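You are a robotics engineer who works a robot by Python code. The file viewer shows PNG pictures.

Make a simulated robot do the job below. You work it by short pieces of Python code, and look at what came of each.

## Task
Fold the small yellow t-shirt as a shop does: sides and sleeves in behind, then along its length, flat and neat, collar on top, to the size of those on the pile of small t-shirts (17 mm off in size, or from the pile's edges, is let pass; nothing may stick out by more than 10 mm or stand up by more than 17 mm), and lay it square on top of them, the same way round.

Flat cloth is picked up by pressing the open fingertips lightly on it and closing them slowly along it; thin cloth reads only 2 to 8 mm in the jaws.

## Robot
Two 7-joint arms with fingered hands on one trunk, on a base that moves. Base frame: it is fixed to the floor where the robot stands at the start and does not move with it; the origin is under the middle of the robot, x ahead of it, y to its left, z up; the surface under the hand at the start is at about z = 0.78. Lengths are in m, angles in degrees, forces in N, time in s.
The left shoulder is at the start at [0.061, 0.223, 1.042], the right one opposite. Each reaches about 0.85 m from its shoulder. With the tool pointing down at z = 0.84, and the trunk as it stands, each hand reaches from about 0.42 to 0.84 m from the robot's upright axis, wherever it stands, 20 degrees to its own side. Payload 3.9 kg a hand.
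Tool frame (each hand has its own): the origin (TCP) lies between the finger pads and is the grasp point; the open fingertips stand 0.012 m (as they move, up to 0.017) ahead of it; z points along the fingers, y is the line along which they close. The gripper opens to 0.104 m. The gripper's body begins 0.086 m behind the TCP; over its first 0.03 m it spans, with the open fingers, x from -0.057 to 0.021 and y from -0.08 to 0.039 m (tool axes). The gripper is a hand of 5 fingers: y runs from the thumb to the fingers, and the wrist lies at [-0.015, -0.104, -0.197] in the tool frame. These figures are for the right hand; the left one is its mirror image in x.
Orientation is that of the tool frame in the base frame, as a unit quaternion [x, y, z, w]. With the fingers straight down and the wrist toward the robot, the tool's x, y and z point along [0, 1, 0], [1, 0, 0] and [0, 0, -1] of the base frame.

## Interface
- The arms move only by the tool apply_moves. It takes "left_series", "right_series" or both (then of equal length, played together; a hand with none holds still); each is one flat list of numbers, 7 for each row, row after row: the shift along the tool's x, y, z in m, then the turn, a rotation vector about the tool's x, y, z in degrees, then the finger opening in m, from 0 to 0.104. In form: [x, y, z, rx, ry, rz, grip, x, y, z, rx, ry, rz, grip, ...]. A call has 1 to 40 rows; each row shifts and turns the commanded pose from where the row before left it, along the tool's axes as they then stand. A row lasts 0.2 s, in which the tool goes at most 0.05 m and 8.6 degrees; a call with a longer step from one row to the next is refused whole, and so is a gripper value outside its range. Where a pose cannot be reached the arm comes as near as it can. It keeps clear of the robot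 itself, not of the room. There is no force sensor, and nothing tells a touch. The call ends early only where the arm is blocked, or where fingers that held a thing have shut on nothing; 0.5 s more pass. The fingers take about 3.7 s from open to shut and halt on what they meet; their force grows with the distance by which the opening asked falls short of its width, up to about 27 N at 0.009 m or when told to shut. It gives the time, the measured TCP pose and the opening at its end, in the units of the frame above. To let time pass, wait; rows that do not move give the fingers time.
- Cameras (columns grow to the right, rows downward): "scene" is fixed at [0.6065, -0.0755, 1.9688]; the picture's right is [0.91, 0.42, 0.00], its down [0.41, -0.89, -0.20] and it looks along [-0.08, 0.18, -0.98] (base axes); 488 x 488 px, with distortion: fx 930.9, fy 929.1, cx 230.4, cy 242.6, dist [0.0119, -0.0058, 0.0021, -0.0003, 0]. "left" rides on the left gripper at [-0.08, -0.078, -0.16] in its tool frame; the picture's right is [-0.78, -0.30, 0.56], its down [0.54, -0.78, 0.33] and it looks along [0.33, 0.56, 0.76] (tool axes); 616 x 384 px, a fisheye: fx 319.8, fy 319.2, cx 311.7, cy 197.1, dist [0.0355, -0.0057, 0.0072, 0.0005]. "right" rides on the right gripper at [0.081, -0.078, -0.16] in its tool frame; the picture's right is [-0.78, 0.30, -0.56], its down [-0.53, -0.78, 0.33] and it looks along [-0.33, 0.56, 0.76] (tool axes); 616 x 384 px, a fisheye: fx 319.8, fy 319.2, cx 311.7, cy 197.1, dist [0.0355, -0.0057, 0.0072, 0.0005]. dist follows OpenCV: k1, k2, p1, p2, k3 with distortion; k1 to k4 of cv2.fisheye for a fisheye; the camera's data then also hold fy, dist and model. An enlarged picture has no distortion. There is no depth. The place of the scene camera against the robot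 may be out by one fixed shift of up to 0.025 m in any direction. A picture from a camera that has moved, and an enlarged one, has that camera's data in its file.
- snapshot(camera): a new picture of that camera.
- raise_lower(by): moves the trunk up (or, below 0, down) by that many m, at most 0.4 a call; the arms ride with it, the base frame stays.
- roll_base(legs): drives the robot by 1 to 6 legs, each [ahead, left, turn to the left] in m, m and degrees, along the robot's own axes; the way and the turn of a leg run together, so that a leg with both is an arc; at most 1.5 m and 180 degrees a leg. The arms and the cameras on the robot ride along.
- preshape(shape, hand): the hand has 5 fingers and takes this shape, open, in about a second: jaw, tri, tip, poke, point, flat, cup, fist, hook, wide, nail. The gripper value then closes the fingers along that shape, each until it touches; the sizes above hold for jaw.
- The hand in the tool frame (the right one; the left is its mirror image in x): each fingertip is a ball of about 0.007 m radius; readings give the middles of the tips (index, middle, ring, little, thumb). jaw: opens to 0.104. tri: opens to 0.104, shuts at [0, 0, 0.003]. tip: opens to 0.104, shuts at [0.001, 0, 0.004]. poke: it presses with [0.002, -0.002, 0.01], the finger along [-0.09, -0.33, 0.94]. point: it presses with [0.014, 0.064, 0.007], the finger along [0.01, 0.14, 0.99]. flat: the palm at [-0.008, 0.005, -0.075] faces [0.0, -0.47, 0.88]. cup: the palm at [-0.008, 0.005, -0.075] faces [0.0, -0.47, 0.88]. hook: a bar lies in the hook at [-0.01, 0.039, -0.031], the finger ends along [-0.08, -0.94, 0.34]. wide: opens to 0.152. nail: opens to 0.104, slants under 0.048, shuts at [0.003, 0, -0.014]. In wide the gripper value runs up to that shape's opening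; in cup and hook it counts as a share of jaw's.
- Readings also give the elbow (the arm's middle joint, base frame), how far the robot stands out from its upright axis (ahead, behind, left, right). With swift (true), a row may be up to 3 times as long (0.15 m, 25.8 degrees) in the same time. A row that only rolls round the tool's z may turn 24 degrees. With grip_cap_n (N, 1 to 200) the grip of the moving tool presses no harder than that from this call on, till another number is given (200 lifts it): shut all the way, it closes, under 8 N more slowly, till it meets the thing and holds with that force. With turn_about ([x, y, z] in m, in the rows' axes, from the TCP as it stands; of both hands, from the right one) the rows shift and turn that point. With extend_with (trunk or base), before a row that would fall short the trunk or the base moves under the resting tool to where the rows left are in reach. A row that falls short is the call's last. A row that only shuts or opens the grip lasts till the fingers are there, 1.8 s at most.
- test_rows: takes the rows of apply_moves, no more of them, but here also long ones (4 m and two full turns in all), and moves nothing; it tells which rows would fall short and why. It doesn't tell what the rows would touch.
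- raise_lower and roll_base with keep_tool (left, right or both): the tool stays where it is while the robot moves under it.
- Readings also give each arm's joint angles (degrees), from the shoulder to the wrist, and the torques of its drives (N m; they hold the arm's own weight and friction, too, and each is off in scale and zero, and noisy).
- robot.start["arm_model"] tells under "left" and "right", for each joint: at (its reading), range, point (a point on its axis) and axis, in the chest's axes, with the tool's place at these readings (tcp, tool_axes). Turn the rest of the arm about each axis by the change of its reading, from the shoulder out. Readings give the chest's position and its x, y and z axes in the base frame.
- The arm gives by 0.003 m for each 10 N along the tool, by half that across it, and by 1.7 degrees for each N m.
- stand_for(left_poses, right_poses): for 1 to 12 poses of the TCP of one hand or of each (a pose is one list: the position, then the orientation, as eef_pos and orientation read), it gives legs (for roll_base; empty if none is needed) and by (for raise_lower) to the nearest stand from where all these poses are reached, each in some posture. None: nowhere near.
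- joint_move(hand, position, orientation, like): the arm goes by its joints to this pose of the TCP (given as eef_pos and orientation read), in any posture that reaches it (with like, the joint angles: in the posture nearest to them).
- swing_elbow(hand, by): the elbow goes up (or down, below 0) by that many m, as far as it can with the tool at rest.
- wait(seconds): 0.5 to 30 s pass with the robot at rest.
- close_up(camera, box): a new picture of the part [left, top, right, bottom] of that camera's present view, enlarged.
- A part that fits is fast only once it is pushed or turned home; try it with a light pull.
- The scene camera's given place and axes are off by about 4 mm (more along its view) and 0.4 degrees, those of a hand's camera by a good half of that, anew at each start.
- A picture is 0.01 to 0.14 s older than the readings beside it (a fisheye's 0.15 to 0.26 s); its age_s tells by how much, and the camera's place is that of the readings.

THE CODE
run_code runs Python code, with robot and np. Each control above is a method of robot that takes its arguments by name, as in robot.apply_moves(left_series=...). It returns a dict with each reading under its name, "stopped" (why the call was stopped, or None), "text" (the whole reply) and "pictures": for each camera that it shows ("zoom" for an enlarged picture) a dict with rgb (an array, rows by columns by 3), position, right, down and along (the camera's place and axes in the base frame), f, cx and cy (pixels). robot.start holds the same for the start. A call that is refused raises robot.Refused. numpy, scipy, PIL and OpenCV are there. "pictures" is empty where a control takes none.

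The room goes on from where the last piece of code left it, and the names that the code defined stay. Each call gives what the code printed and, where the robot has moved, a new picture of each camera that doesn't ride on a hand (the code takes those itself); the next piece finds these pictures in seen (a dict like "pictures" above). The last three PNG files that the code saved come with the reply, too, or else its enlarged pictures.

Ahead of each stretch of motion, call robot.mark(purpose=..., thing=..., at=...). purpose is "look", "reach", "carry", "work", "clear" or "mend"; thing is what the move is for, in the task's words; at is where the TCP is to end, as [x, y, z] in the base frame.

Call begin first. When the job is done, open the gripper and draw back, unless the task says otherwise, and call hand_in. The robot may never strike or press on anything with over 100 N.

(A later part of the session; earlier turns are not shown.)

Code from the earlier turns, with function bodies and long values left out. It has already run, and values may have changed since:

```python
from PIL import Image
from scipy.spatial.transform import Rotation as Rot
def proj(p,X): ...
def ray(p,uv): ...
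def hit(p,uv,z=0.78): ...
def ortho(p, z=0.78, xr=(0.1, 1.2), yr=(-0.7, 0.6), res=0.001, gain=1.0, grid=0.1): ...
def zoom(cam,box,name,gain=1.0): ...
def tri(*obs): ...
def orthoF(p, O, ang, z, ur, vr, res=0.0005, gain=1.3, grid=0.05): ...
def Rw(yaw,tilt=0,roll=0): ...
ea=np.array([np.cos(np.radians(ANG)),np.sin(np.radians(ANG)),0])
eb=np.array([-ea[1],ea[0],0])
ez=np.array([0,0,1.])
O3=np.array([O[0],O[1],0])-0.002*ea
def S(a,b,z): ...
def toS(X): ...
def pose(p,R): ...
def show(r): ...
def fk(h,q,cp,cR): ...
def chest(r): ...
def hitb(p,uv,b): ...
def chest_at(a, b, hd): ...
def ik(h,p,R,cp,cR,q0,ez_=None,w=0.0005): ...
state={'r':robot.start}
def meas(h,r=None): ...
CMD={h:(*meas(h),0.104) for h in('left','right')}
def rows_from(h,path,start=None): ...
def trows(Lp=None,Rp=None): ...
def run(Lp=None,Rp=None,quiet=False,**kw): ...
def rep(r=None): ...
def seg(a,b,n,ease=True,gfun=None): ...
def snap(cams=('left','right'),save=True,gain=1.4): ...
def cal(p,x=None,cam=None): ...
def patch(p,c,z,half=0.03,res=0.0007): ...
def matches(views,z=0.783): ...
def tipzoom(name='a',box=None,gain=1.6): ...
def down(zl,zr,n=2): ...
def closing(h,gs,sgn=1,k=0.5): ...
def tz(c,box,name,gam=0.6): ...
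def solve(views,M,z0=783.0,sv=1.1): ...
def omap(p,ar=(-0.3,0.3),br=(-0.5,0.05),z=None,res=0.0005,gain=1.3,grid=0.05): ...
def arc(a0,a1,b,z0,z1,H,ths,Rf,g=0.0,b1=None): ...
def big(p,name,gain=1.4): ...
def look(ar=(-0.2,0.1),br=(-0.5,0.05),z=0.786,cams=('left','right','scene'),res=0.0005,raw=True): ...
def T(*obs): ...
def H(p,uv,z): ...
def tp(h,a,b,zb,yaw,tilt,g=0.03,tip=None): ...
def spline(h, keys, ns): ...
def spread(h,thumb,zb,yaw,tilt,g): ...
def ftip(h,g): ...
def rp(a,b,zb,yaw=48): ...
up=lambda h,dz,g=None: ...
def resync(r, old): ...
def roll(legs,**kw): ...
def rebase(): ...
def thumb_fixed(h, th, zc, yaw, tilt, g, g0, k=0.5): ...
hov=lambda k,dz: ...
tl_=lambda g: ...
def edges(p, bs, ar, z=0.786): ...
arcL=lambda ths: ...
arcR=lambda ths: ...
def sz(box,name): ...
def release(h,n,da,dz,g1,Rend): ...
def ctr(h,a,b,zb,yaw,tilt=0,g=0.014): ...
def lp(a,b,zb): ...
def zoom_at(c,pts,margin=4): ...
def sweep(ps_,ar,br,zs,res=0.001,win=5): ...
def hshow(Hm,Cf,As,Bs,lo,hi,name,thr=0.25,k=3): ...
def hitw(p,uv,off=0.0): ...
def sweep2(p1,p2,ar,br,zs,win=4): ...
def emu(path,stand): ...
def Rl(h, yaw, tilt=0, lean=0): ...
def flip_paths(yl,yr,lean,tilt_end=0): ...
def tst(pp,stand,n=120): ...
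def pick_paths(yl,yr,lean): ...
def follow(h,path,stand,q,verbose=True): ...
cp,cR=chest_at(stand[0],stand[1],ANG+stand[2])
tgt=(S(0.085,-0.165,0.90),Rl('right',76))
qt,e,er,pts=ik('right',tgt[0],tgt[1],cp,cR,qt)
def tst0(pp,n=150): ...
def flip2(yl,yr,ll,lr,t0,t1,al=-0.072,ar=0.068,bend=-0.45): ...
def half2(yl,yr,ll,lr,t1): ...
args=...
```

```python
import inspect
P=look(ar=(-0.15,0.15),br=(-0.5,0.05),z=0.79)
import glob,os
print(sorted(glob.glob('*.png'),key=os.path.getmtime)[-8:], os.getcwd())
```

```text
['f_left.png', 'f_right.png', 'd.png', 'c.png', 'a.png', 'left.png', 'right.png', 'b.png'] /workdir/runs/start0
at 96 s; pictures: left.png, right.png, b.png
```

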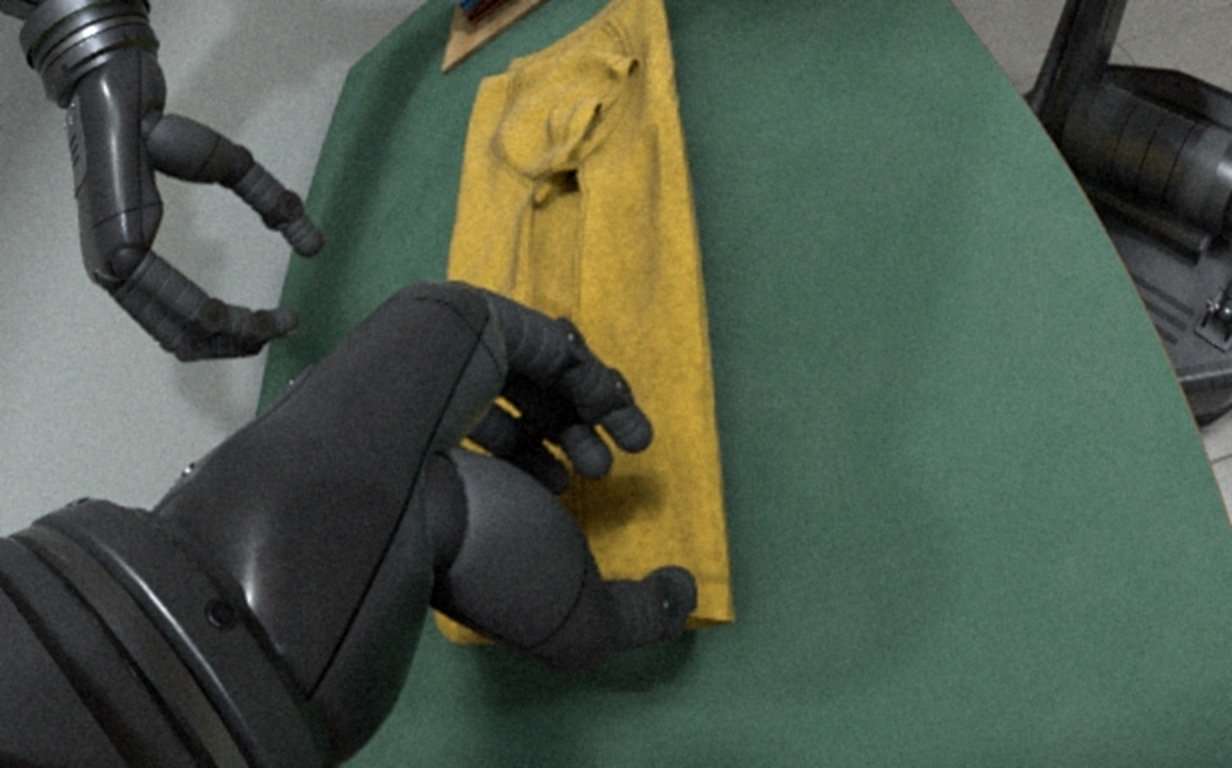

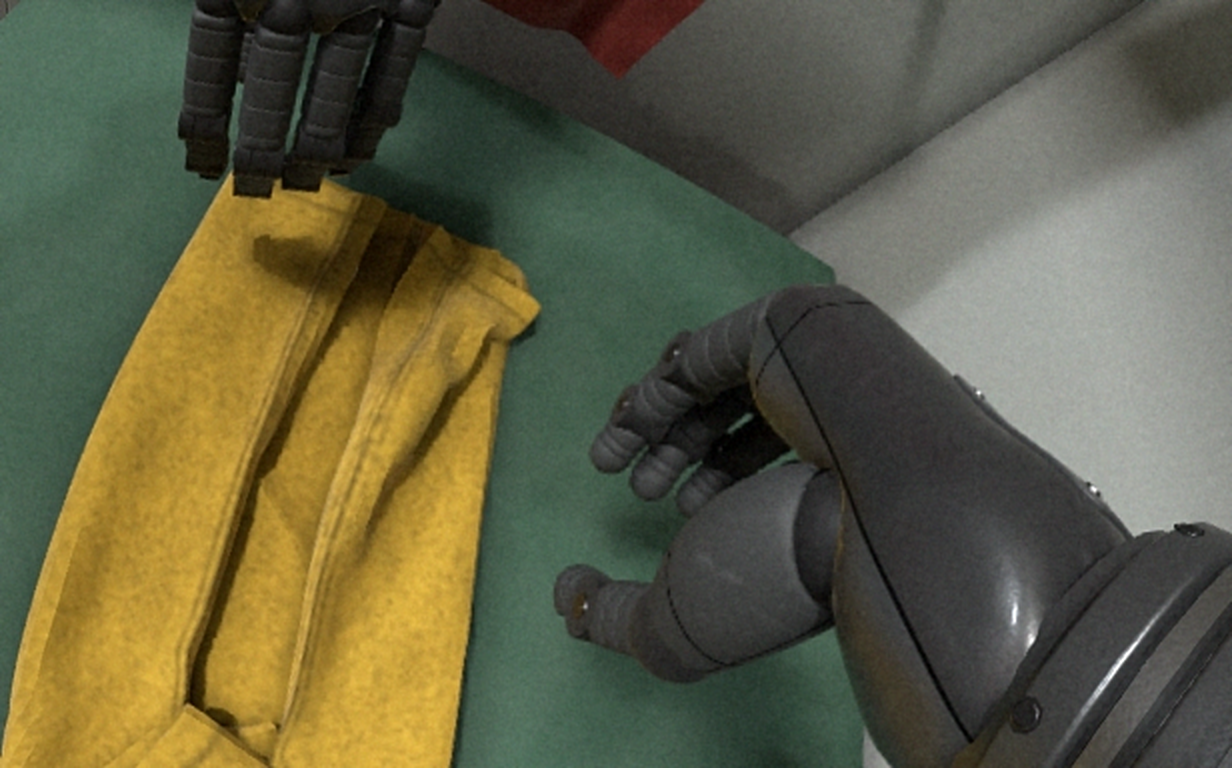

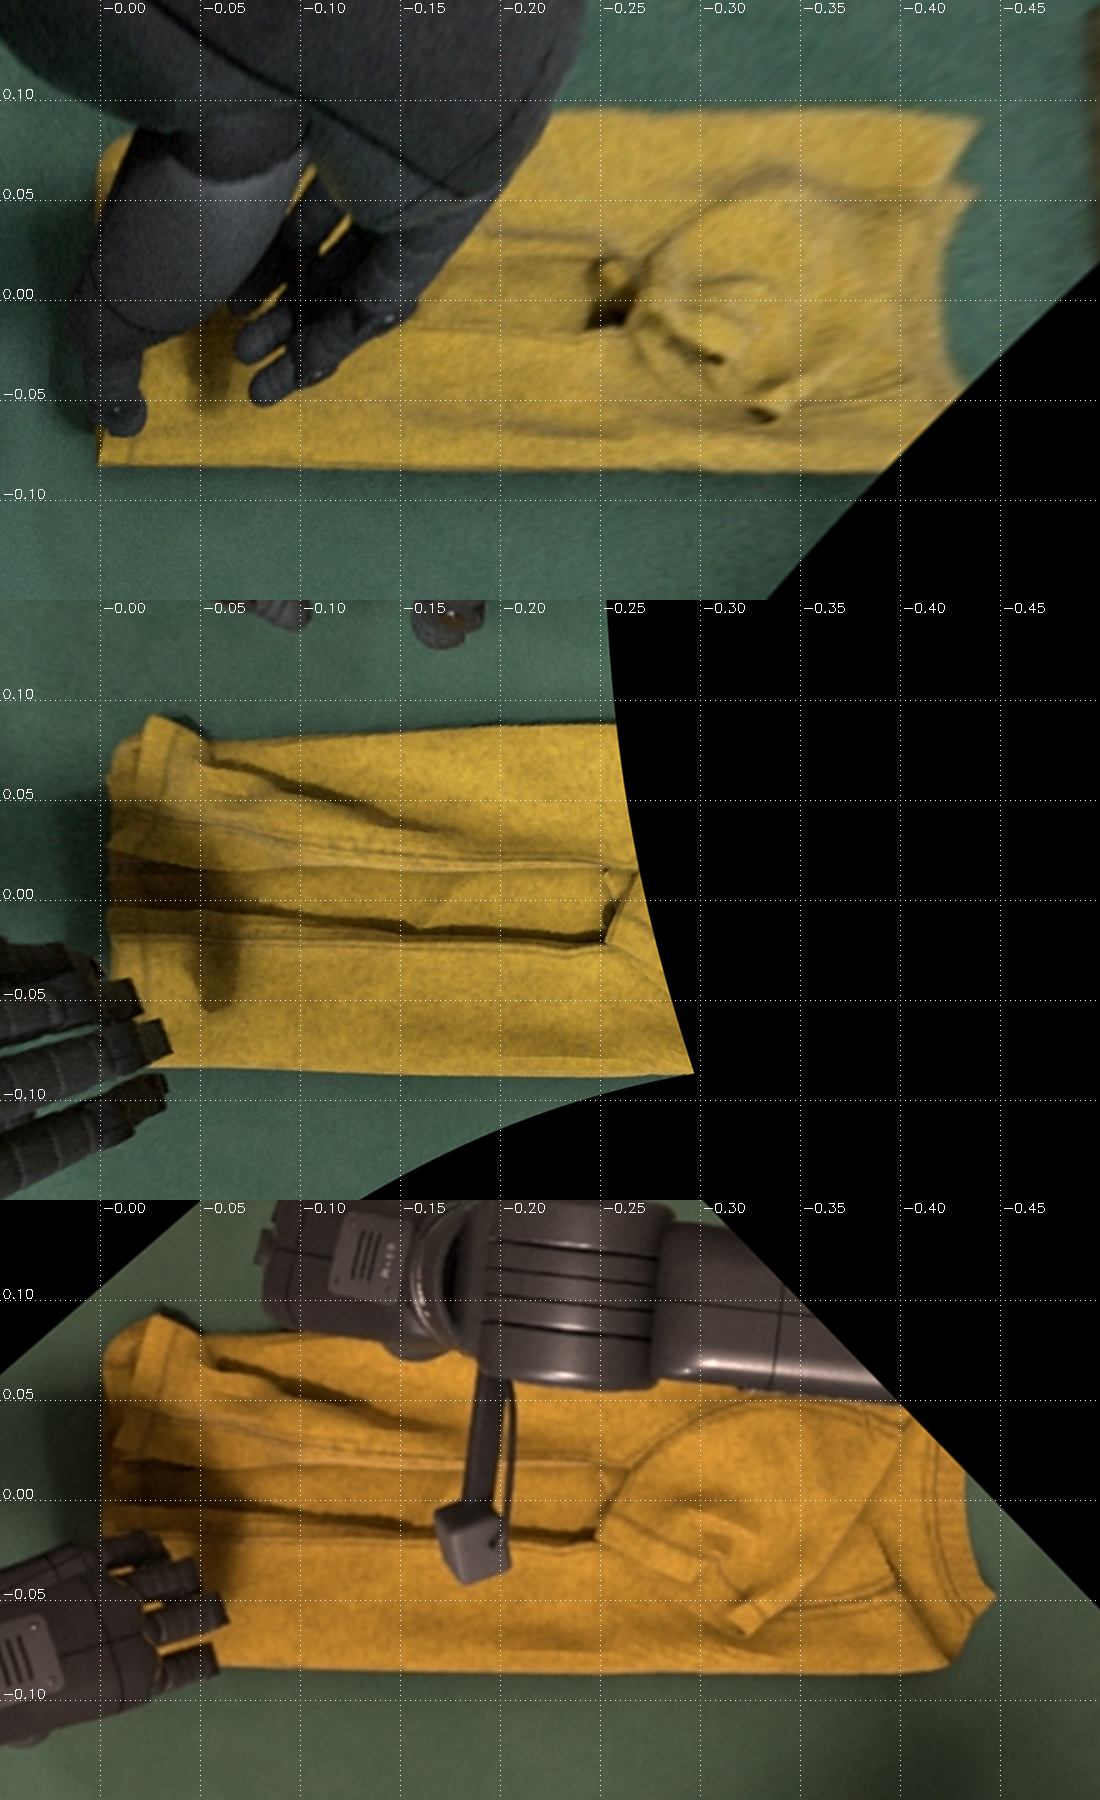

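```python
print(args)
z=zoom_at('scene',[S(-0.11,0.03,0.785),S(0.11,0.03,0.785),S(0.11,-0.1,0.785),S(-0.11,-0.1,0.785)])
zr=zoom_at('right',[S(-0.09,0.02,0.785),S(0.11,0.02,0.785),S(0.11,-0.08,0.785),S(-0.09,-0.08,0.785)])
Image.fromarray(np.clip(zr['rgb']*1.5,0,255).astype(np.uint8)).save('a.png')
zl=zoom_at('left',[S(-0.1,0.02,0.785),S(-0.04,0.02,0.785),S(-0.04,-0.06,0.785),S(-0.1,-0.06,0.785)])
Image.fromarray(np.hstack([omap(q_,(-0.11,0.11),(-0.08,0.03),z=0.785,res=0.00025,grid=0.01) for q_ in (z,zr,zl)])).save('b.png')
```

```text
(85, 90, 14, 10, -10)
at 96 s; pictures: a.png, b.png
```

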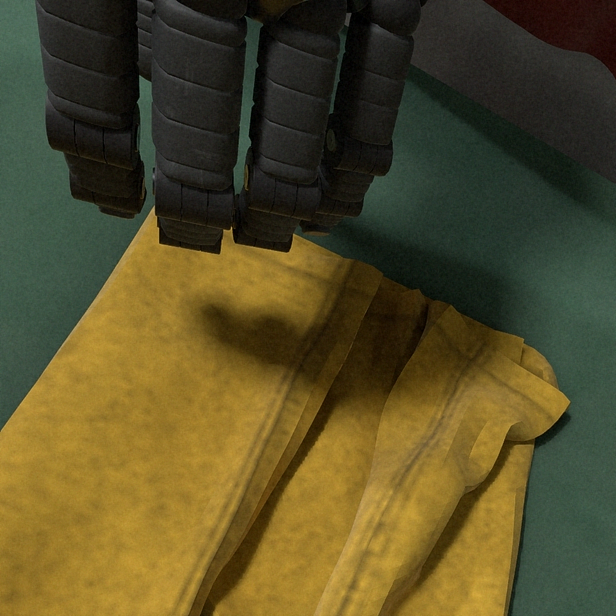

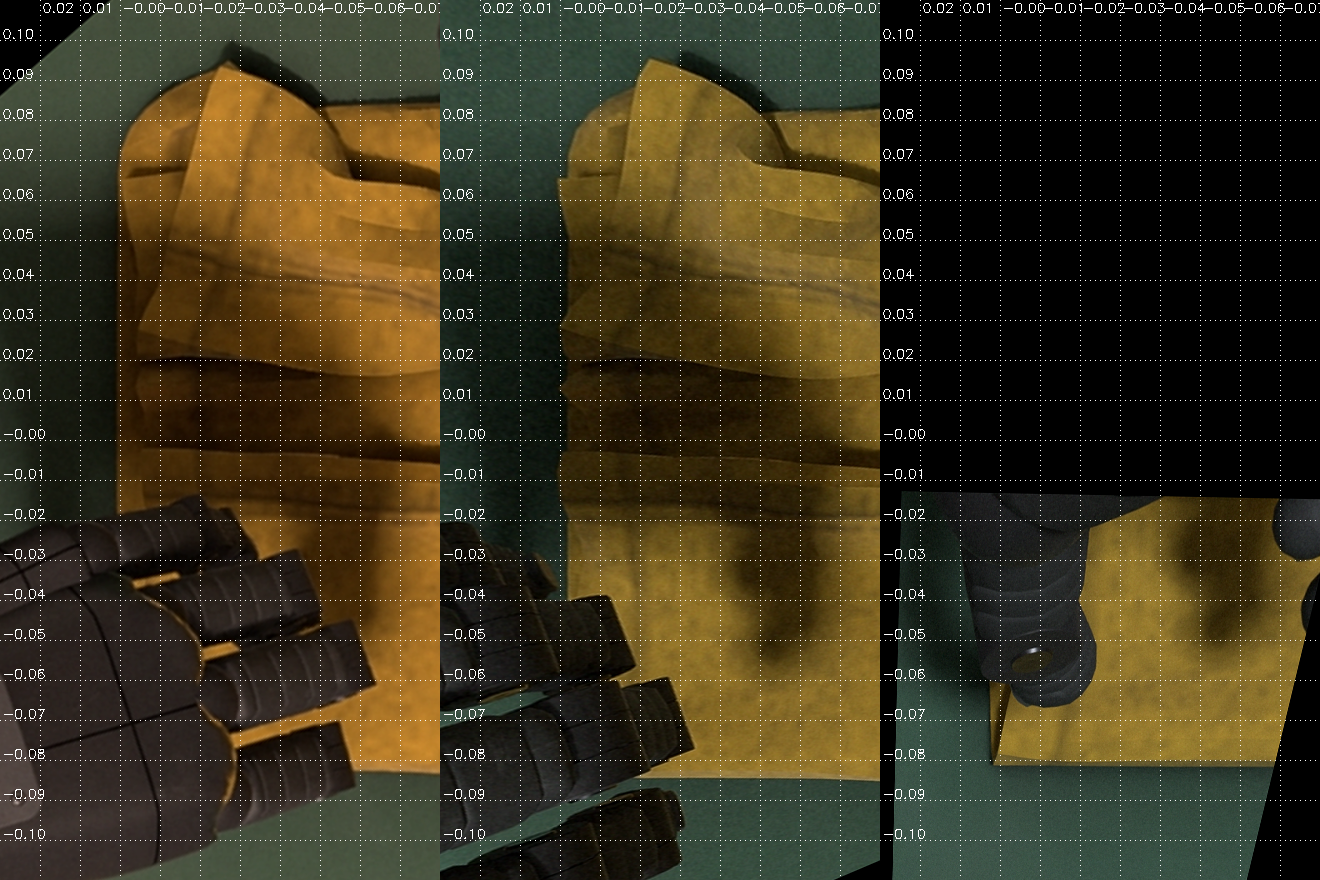

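```python
CAMT={'left':np.array([-0.08,-0.078,-0.16]),'right':np.array([0.081,-0.078,-0.16])}
WR={'left':np.array([0.015,-0.104,-0.197]),'right':np.array([-0.015,-0.104,-0.197])}
def body(h,P_):
    p,R,_=P_; s=1 if h=='right' else -1
    cam=p+R@CAMT[h]; wr=p+R@WR[h]
    sph=[(cam,0.024)]+[(p+R@(CAMT[h]*(1-t)+t*np.array([-0.015*s,-0.085,-0.175])),0.012) for t in(0.3,0.55)]
    sph+=[(wr,0.047),(p+R@np.array([-0.015*s,-0.07,-0.145]),0.04),(p+R@np.array([-0.018*s,-0.025,-0.095]),0.042),(p+R@np.array([-0.018*s,0.015,-0.06]),0.04),(p+R@np.array([0,-0.04,-0.05]),0.022)]
    return sph
def clear(Pl,Pr):
    A,B=body('left',Pl),body('right',Pr)
    d=[(np.linalg.norm(a[0]-b[0])-a[1]-b[1],i,j) for i,a in enumerate(A) for j,b in enumerate(B)]
    return round(min(d)[0],3),min(d)[1:],round(np.linalg.norm(A[0][0]-B[0][0]),3)
def fpose(h,a,bf,zf,yaw,tilt,lean,g):
    # a: TCP's a; bf: b of the finger centres; zf: finger bottom (told z)
    R=Rl(h,yaw,tilt,lean); o=toS(O3+R@ftip(h,g))
    return (S(a,bf-o[1],zf+0.007-0.0012-o[2]),R,g)
def tipsS(h,P_=None):
    if P_ is None:
        p,R=meas(h); t=np.array(state['r'][h+'_fingertips'])
    else:
        p,R,g=P_; p=p+0.0012*ez; s=1 if h=='right' else -1
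        t=np.array([[0.0056*s,g/2+0.0068,0.004],[-0.011*s,g/2+0.007,0.004],[-0.027*s,g/2+0.008,0.0005],[-0.043*s,g/2+0.01,-0.012],[0,-g/2-0.0076,0.0028]])
    return (toS(p+t@R.T)-[0,0,0.007]).round(4)
gL=fpose('left',-0.068,0.005,0.779,85,-3.5,0,0.04); print(toS(gL[0])); print(tipsS('left',gL))
hov=(gL[0]+0.03*ez,gL[1],0.04)
mid=(S(-0.08,-0.03,0.848),Rl('left',5,0,0),0.04)
Lp=seg(CMD['left'],hov,24)
# slerp may go the short way: check yaw sequence
print([round(np.degrees(np.arctan2(R[:,1]@eb,R[:,1]@ea))) for _,R,_ in Lp])
Lp=spline('left',[mid,(S(-0.07,-0.024,0.84),Rl('left',70,-2,0),0.04),hov],[10,8,3])
print([round(np.degrees(np.arctan2(R[:,1]@eb,R[:,1]@ea))) for _,R,_ in Lp])
print([clear(q_,CMD['right'])[0] for q_ in Lp])
_=trows(Lp+[gL])
```

```text
[-0.068 -0.022  0.79 ]
[[-0.06   0.004  0.779]
 [-0.077  0.005  0.779]
 [-0.092  0.008  0.782]
 [-0.108  0.012  0.795]
 [-0.07  -0.05   0.784]]
[-69, -66, -62, -57, -51, -44, -37, -29, -20, -12, -3, 7, 16, 25, 33, 42, 50, 57, 64, 70, 75, 79, 83, 85]
[-64, -56, -49, -41, -33, -26, -18, -10, -3, 5, 13, 21, 29, 37, 46, 54, 62, 70, 75, 80, 85]
[np.float64(0.127), np.float64(0.128), np.float64(0.13), np.float64(0.133), np.float64(0.135), np.float64(0.138), np.float64(0.141), np.float64(0.144), np.float64(0.148), np.float64(0.133), np.float64(0.118), np.float64(0.103), np.float64(0.089), np.float64(0.077), np.float64(0.068), np.float64(0.064), np.float64(0.064), np.float64(0.069), np.float64(0.067), np.float64(0.06), np.float64(0.055)]
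every row is in reach
left fingertips at the last pose, as now bent (base frame): [[0.693, 0.279, 0.787], [0.678, 0.287, 0.787], [0.663, 0.295, 0.79], [0.65, 0.304, 0.803], [0.665, 0.232, 0.791]]
at 96 s; pictures: scene
```

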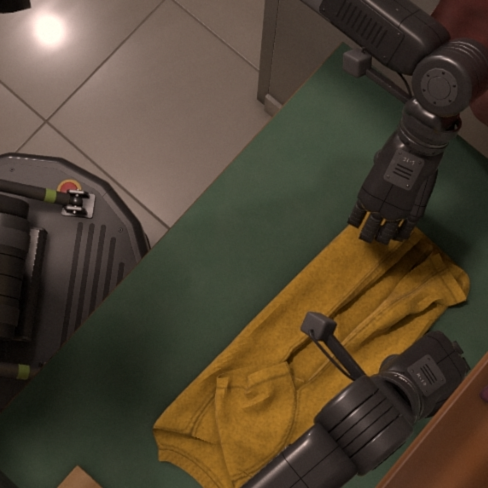

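```python
robot.mark(purpose='reach',thing='hem corners of the yellow t-shirt',at=[float(x) for x in gL[0]])
r=run(Lp)
P=snap(('left','right'),save=False); big(P['right'],'right')
zl,il=tz('left',[230,150,430,350],'a')
print(tipsS('left'))
Image.fromarray(np.hstack([omap(q_,(-0.12,0.11),(-0.09,0.04),z=0.783,res=0.00025,grid=0.01) for q_ in (zl,P['right'])])).save('b.png')
```

```text
t 100.2 stopped None base [0.1373, 0.003, 18.3] chest [0.1605, 0.0068, 1.0486]
left S [-0.068 -0.023  0.822] err mm [ 0.5 -0.6  1.7] rot [-0.4 -0.2 -0.1] gap 0.0395 elbow [-0.365  0.014  1.065]
   tips(tool mm) [[-5.3, 25.7, 4.0], [11.3, 26.9, 4.2], [27.3, 27.8, 1.1], [43.2, 30.2, -11.7], [0.6, -27.5, 2.5]]
   q [104.9, 14.6, -99.5, 82.8, 64.6, -96.7, 115.0] tq [25.03, 0.38, 7.34, -1.48, -0.86, -0.51, 0.1]
right S [ 0.086 -0.165  0.9  ] err mm [0.1 0.1 1. ] rot [0. 0. 0.] gap 0.0286 elbow [ 0.02  -0.57   1.077]
   tips(tool mm) [[5.8, 22.3, 3.9], [-11.0, 21.8, 4.0], [-26.8, 22.5, 0.3], [-42.0, 24.7, -11.7], [-0.8, -22.2, 3.2]]
   q [107.8, 38.4, -91.4, 84.4, 89.8, -57.1, 9.3] tq [15.41, -1.73, 8.41, 0.6, 0.0, 0.67, 0.12]
[[-0.06   0.002  0.81 ]
 [-0.076  0.005  0.809]
 [-0.092  0.007  0.812]
 [-0.108  0.012  0.825]
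 [-0.07  -0.05   0.814]]
at 100 s; pictures: scene, right.png, a.png, b.png
```

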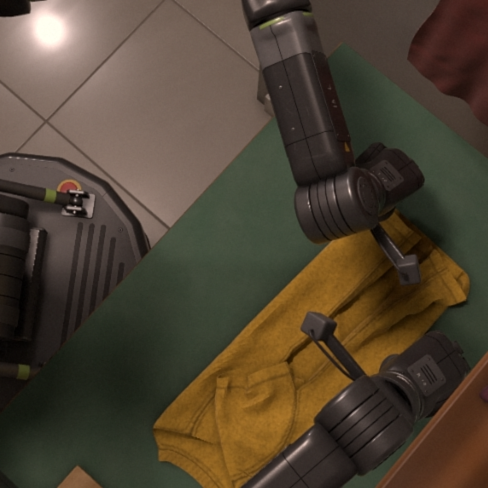

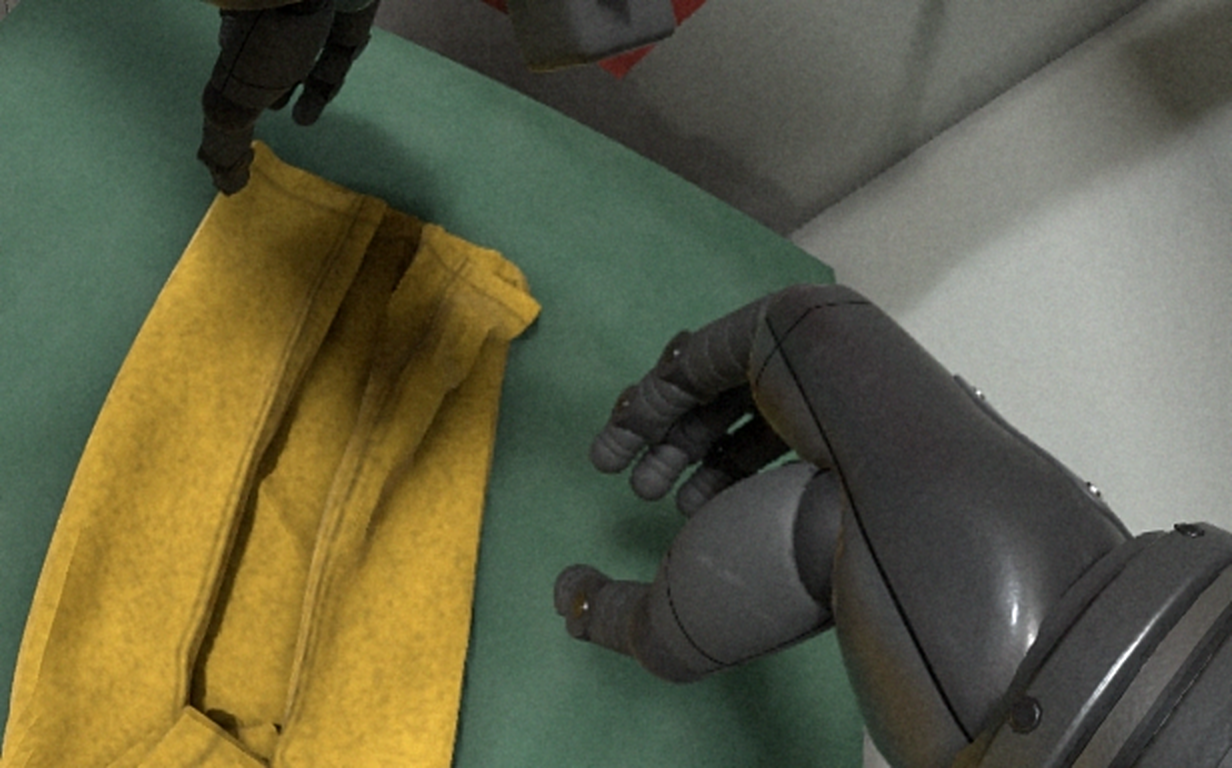

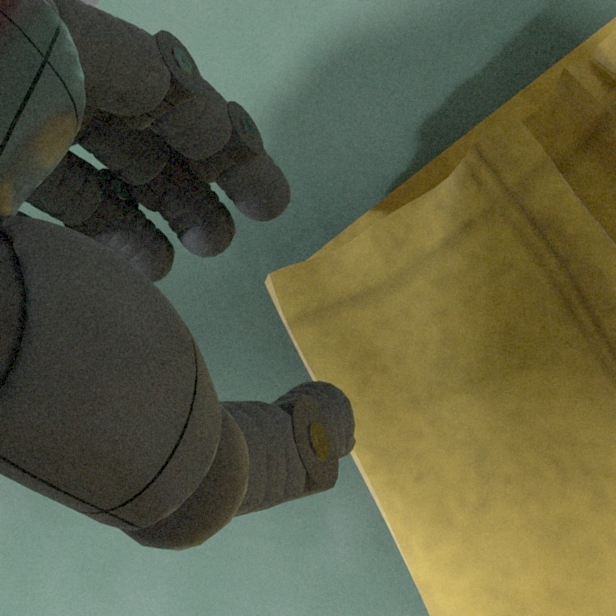

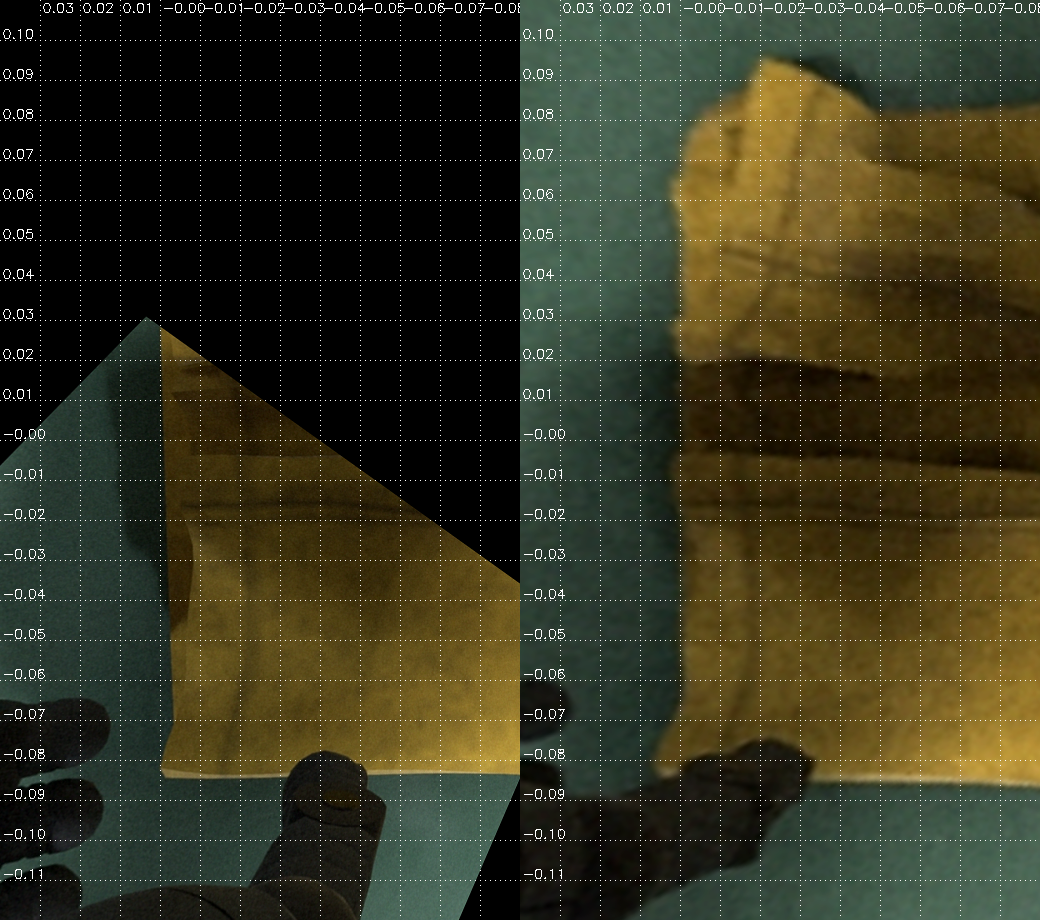

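```python
def pinch_pose(h,a,bth,zf,zth,yaw,lean,g,fixed='thumb',bf=None):
    # pose with finger bottoms at zf, thumb bottom at zth (told z), thumb centre at b=bth (or the fingers at bf)
    sp=max(g,0.008)+0.0147
    tilt=-np.degrees(np.arcsin(np.clip((zth-zf-0.0012)/sp,-0.9,0.9)))
    R=Rl(h,yaw,tilt,lean); gg=max(g,0.008)
    of=toS(O3+R@ftip(h,gg)); ot=toS(O3+R@np.array([0,-gg/2-0.0076,0.0028]))
    b=bth-ot[1] if fixed=='thumb' else bf-of[1]
    return (S(a,b,zf+0.007-0.0012-of[2]),R,g)
gL=pinch_pose('left',-0.068,-0.0505,0.7787,0.7838,85,0,0.04); print(tipsS('left',gL))
r=run(seg(CMD['left'],gL,5))
print(tipsS('left'))
zl,il=tz('left',[230,150,430,350],'a')
P=snap(('right',),save=False); zr=zoom_at('right',[S(-0.11,0.02,0.785),S(-0.02,0.02,0.82),S(-0.02,-0.08,0.785),S(-0.11,-0.08,0.785)]); Image.fromarray((255*(zr['rgb']/255.)**0.6).astype(np.uint8)).save('b.png')
```

```text
[[-0.06   0.003  0.779]
 [-0.077  0.005  0.779]
 [-0.092  0.007  0.782]
 [-0.108  0.011  0.794]
 [-0.07  -0.051  0.784]]
t 101.5 stopped None base [0.1373, 0.003, 18.3] chest [0.16, 0.0067, 1.0488]
left S [-0.067 -0.023  0.794] err mm [0.7 0.  3.3] rot [-0.5 -0.2 -0. ] gap 0.0398 elbow [-0.364  0.014  1.052]
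   tips(tool mm) [[-5.5, 26.1, 3.3], [11.3, 26.9, 4.2], [27.3, 27.8, 1.1], [43.2, 30.2, -11.7], [0.6, -27.5, 2.5]]
   q [102.6, 14.3, -101.3, 82.0, 63.4, -93.9, 116.0] tq [23.07, 0.29, 6.43, -1.54, -0.6, -0.29, 0.05]
right S [ 0.085 -0.166  0.9  ] err mm [-0.2 -0.2  1.3] rot [0. 0. 0.] gap 0.0286 elbow [ 0.02  -0.57   1.077]
   tips(tool mm) [[5.8, 22.3, 3.9], [-11.0, 21.8, 4.0], [-26.8, 22.5, 0.3], [-42.0, 24.7, -11.7], [-0.8, -22.2, 3.2]]
   q [107.8, 38.4, -91.4, 84.4, 89.8, -57.1, 9.2] tq [15.18, -2.36, 8.36, 0.14, 0.0, 0.73, 0.02]
[[-0.06   0.002  0.782]
 [-0.076  0.005  0.781]
 [-0.092  0.007  0.784]
 [-0.108  0.012  0.796]
 [-0.07  -0.05   0.786]]
at 102 s; pictures: scene, a.png, b.png
```

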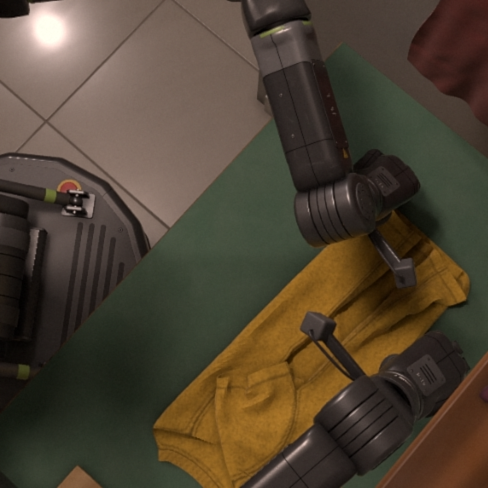

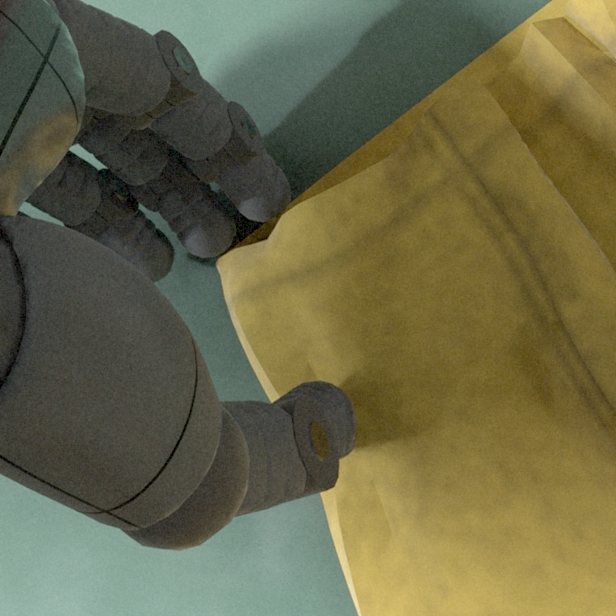

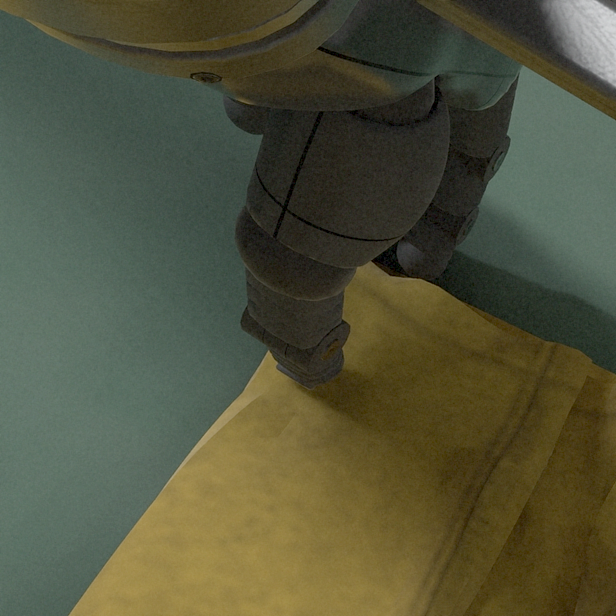

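```python
Lp=[pinch_pose('left',-0.068,-0.0505,0.7790,0.7841,85,0,g) for g in (0.036,0.032,0.028,0.024,0.020,0.016)]
r=run(Lp,grip_cap_n=12)
print(tipsS('left'))
zl,il=tz('left',[230,150,430,350],'a')
zr=zoom_at('right',[S(-0.11,0.02,0.785),S(-0.02,0.02,0.82),S(-0.02,-0.08,0.785),S(-0.11,-0.08,0.785)]); Image.fromarray((255*(zr['rgb']/255.)**0.6).astype(np.uint8)).save('b.png')
```

```text
t 103.2 stopped None base [0.1373, 0.003, 18.3] chest [0.1601, 0.007, 1.0488]
left S [-0.068 -0.035  0.793] err mm [ 0.  -0.1  2. ] rot [-0.2 -0.1  0.4] gap 0.0179 elbow [-0.365  0.015  1.049]
   tips(tool mm) [[-5.8, 12.9, 1.7], [10.5, 13.5, 3.2], [28.1, 12.8, 0.9], [42.9, 14.2, -12.0], [-2.2, -3.9, -0.6]]
   q [102.0, 14.6, -99.6, 82.1, 65.5, -93.6, 115.3] tq [24.64, 0.53, 7.22, -0.39, -0.2, -0.19, -0.02]
right S [ 0.085 -0.165  0.9  ] err mm [-0.3  0.2  1.2] rot [0. 0. 0.] gap 0.0286 elbow [ 0.02  -0.57   1.077]
   tips(tool mm) [[5.8, 22.3, 3.9], [-11.0, 21.8, 4.0], [-26.8, 22.5, 0.3], [-42.0, 24.7, -11.7], [-0.8, -22.2, 3.2]]
   q [107.8, 38.4, -91.4, 84.4, 89.8, -57.1, 9.2] tq [15.35, -1.85, 8.58, 0.15, -0.03, 0.69, 0.07]
[[-0.061 -0.023  0.782]
 [-0.077 -0.021  0.781]
 [-0.095 -0.02   0.783]
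 [-0.109 -0.015  0.796]
 [-0.066 -0.039  0.787]]
at 103 s; pictures: scene, a.png, b.png
```

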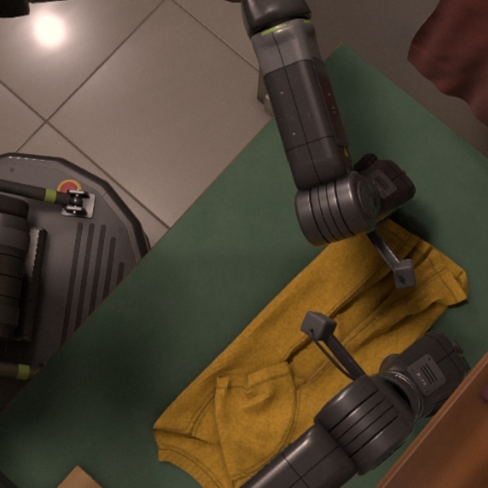

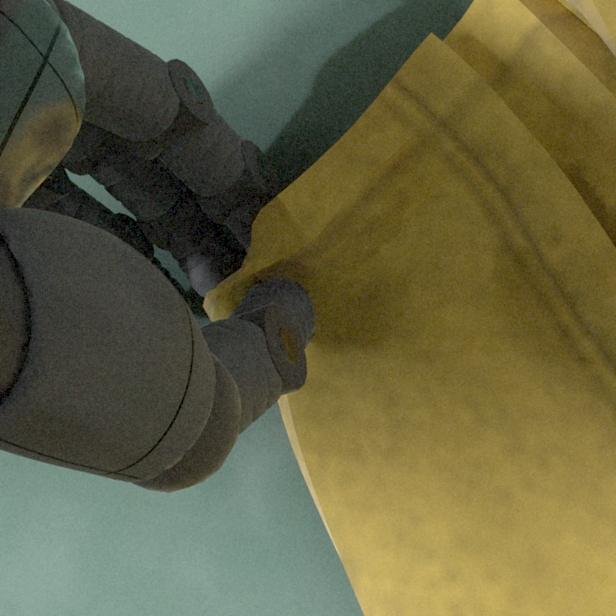

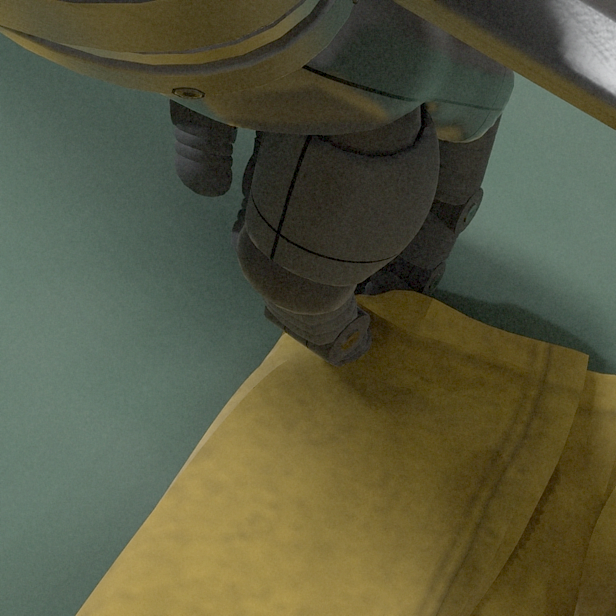

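```python
zl,il=tz('left',[270,190,370,290],'a',gam=0.45)
zl2,il2=tz('left',[280,120,480,320],None,gam=0.5)
zr=zoom_at('right',[S(-0.09,0.01,0.785),S(-0.03,0.01,0.80),S(-0.03,-0.05,0.785),S(-0.09,-0.05,0.785)]); 
Image.fromarray(np.hstack([il2,(255*(zr['rgb']/255.)**0.45).astype(np.uint8)[:616]]) if zr['rgb'].shape[0]>=616 else il2).save('b.png')
z=zoom_at('scene',[S(-0.11,0.03,0.785),S(0.11,0.03,0.785),S(0.11,-0.1,0.785),S(-0.11,-0.1,0.785)])
P=snap(('left','right'),save=False)
Image.fromarray(np.hstack([omap(q_,(-0.11,0.11),(-0.08,0.03),z=0.785,res=0.00025,grid=0.01,gain=1.7) for q_ in (z,P['left'],P['right'])])).save('c.png')
```

```text
at 103 s; pictures: a.png, b.png, c.png
```

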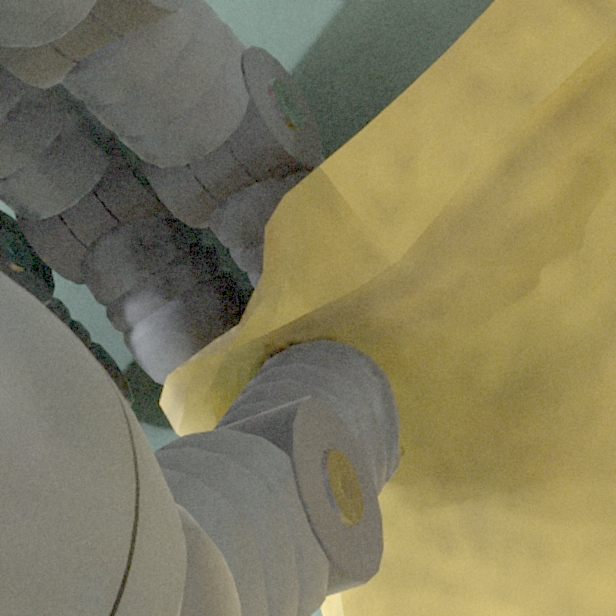

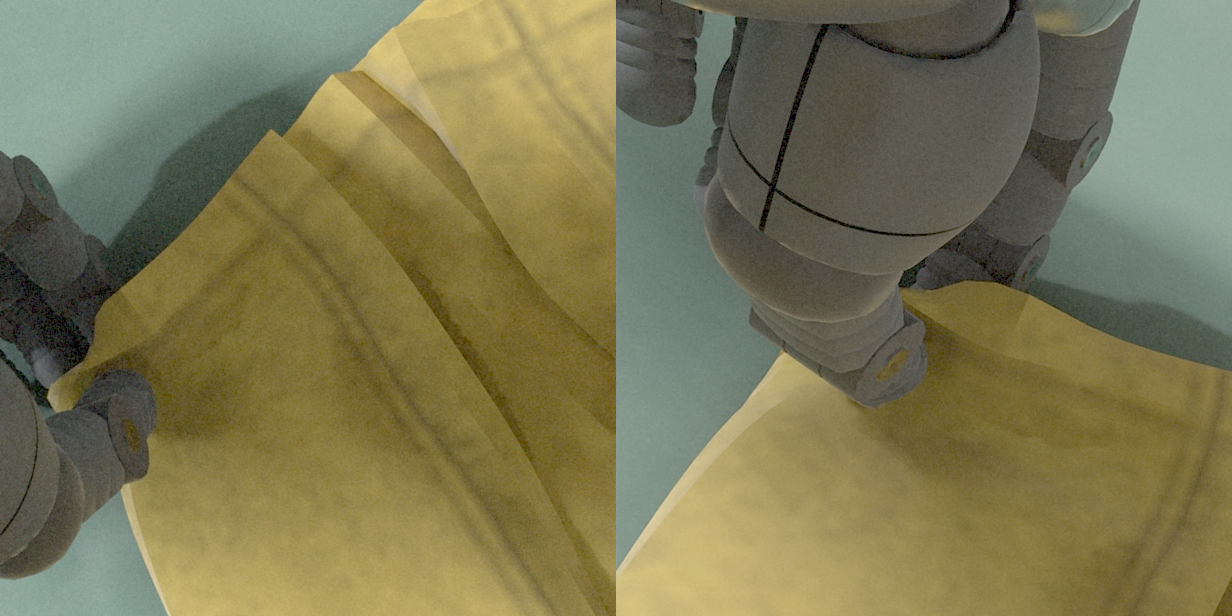

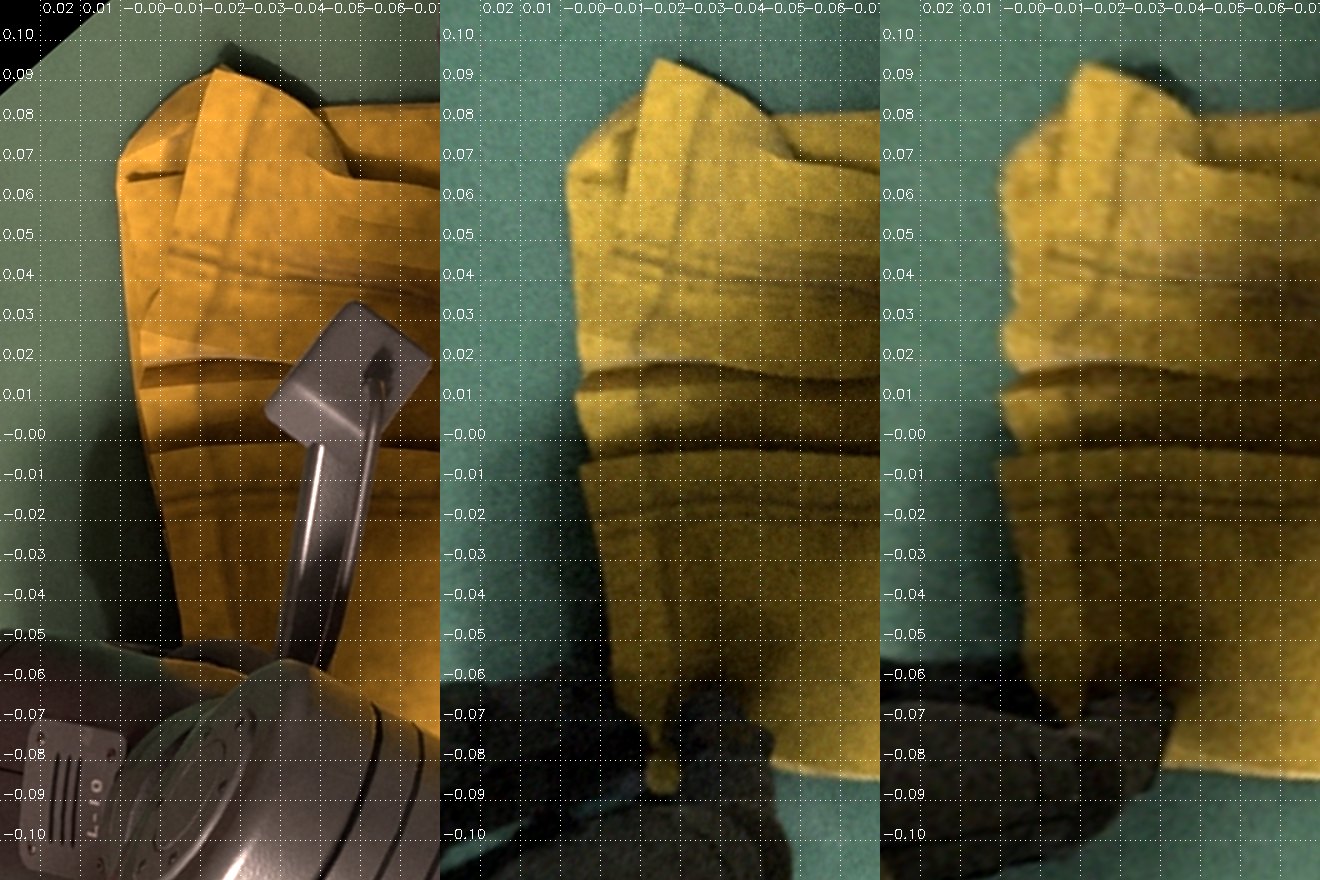

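```python
Lp=[pinch_pose('left',-0.068,-0.0505,0.7793,0.7845,85,0,g) for g in (0.012,0.007,0.0)]
Lp+=[Lp[-1]]*2
r=run(Lp,grip_cap_n=12)
print(tipsS('left'))
zl,il=tz('left',[250,170,390,310],'a',gam=0.45)
```

```text
t 104.9 stopped None base [0.1373, 0.003, 18.3] chest [0.1599, 0.0071, 1.0488]
left S [-0.067 -0.038  0.794] err mm [0.6 1.  2.8] rot [-0.5 -0.1  0.2] gap 0.0115 elbow [-0.365  0.016  1.047]
   tips(tool mm) [[-5.9, 11.7, 3.0], [9.5, 11.7, 3.1], [28.4, 8.7, 1.1], [43.7, 11.2, -12.2], [-2.4, -4.6, 0.2]]
   q [101.6, 14.9, -98.3, 81.1, 67.3, -93.2, 113.9] tq [22.89, -1.38, 6.58, 0.46, 0.26, 0.08, -0.04]
right S [ 0.085 -0.165  0.9  ] err mm [-0.4  0.3  1.2] rot [0. 0. 0.] gap 0.0286 elbow [ 0.02  -0.57   1.077]
   tips(tool mm) [[5.8, 22.3, 3.9], [-11.0, 21.8, 4.0], [-26.8, 22.5, 0.3], [-42.0, 24.7, -11.7], [-0.8, -22.2, 3.2]]
   q [107.8, 38.4, -91.4, 84.3, 89.9, -57.1, 9.2] tq [15.72, -2.15, 8.75, 0.16, 0.01, 0.67, 0.08]
[[-0.06  -0.027  0.782]
 [-0.076 -0.026  0.782]
 [-0.095 -0.027  0.784]
 [-0.11  -0.021  0.797]
 [-0.065 -0.042  0.787]]
at 105 s; pictures: scene, a.png
```

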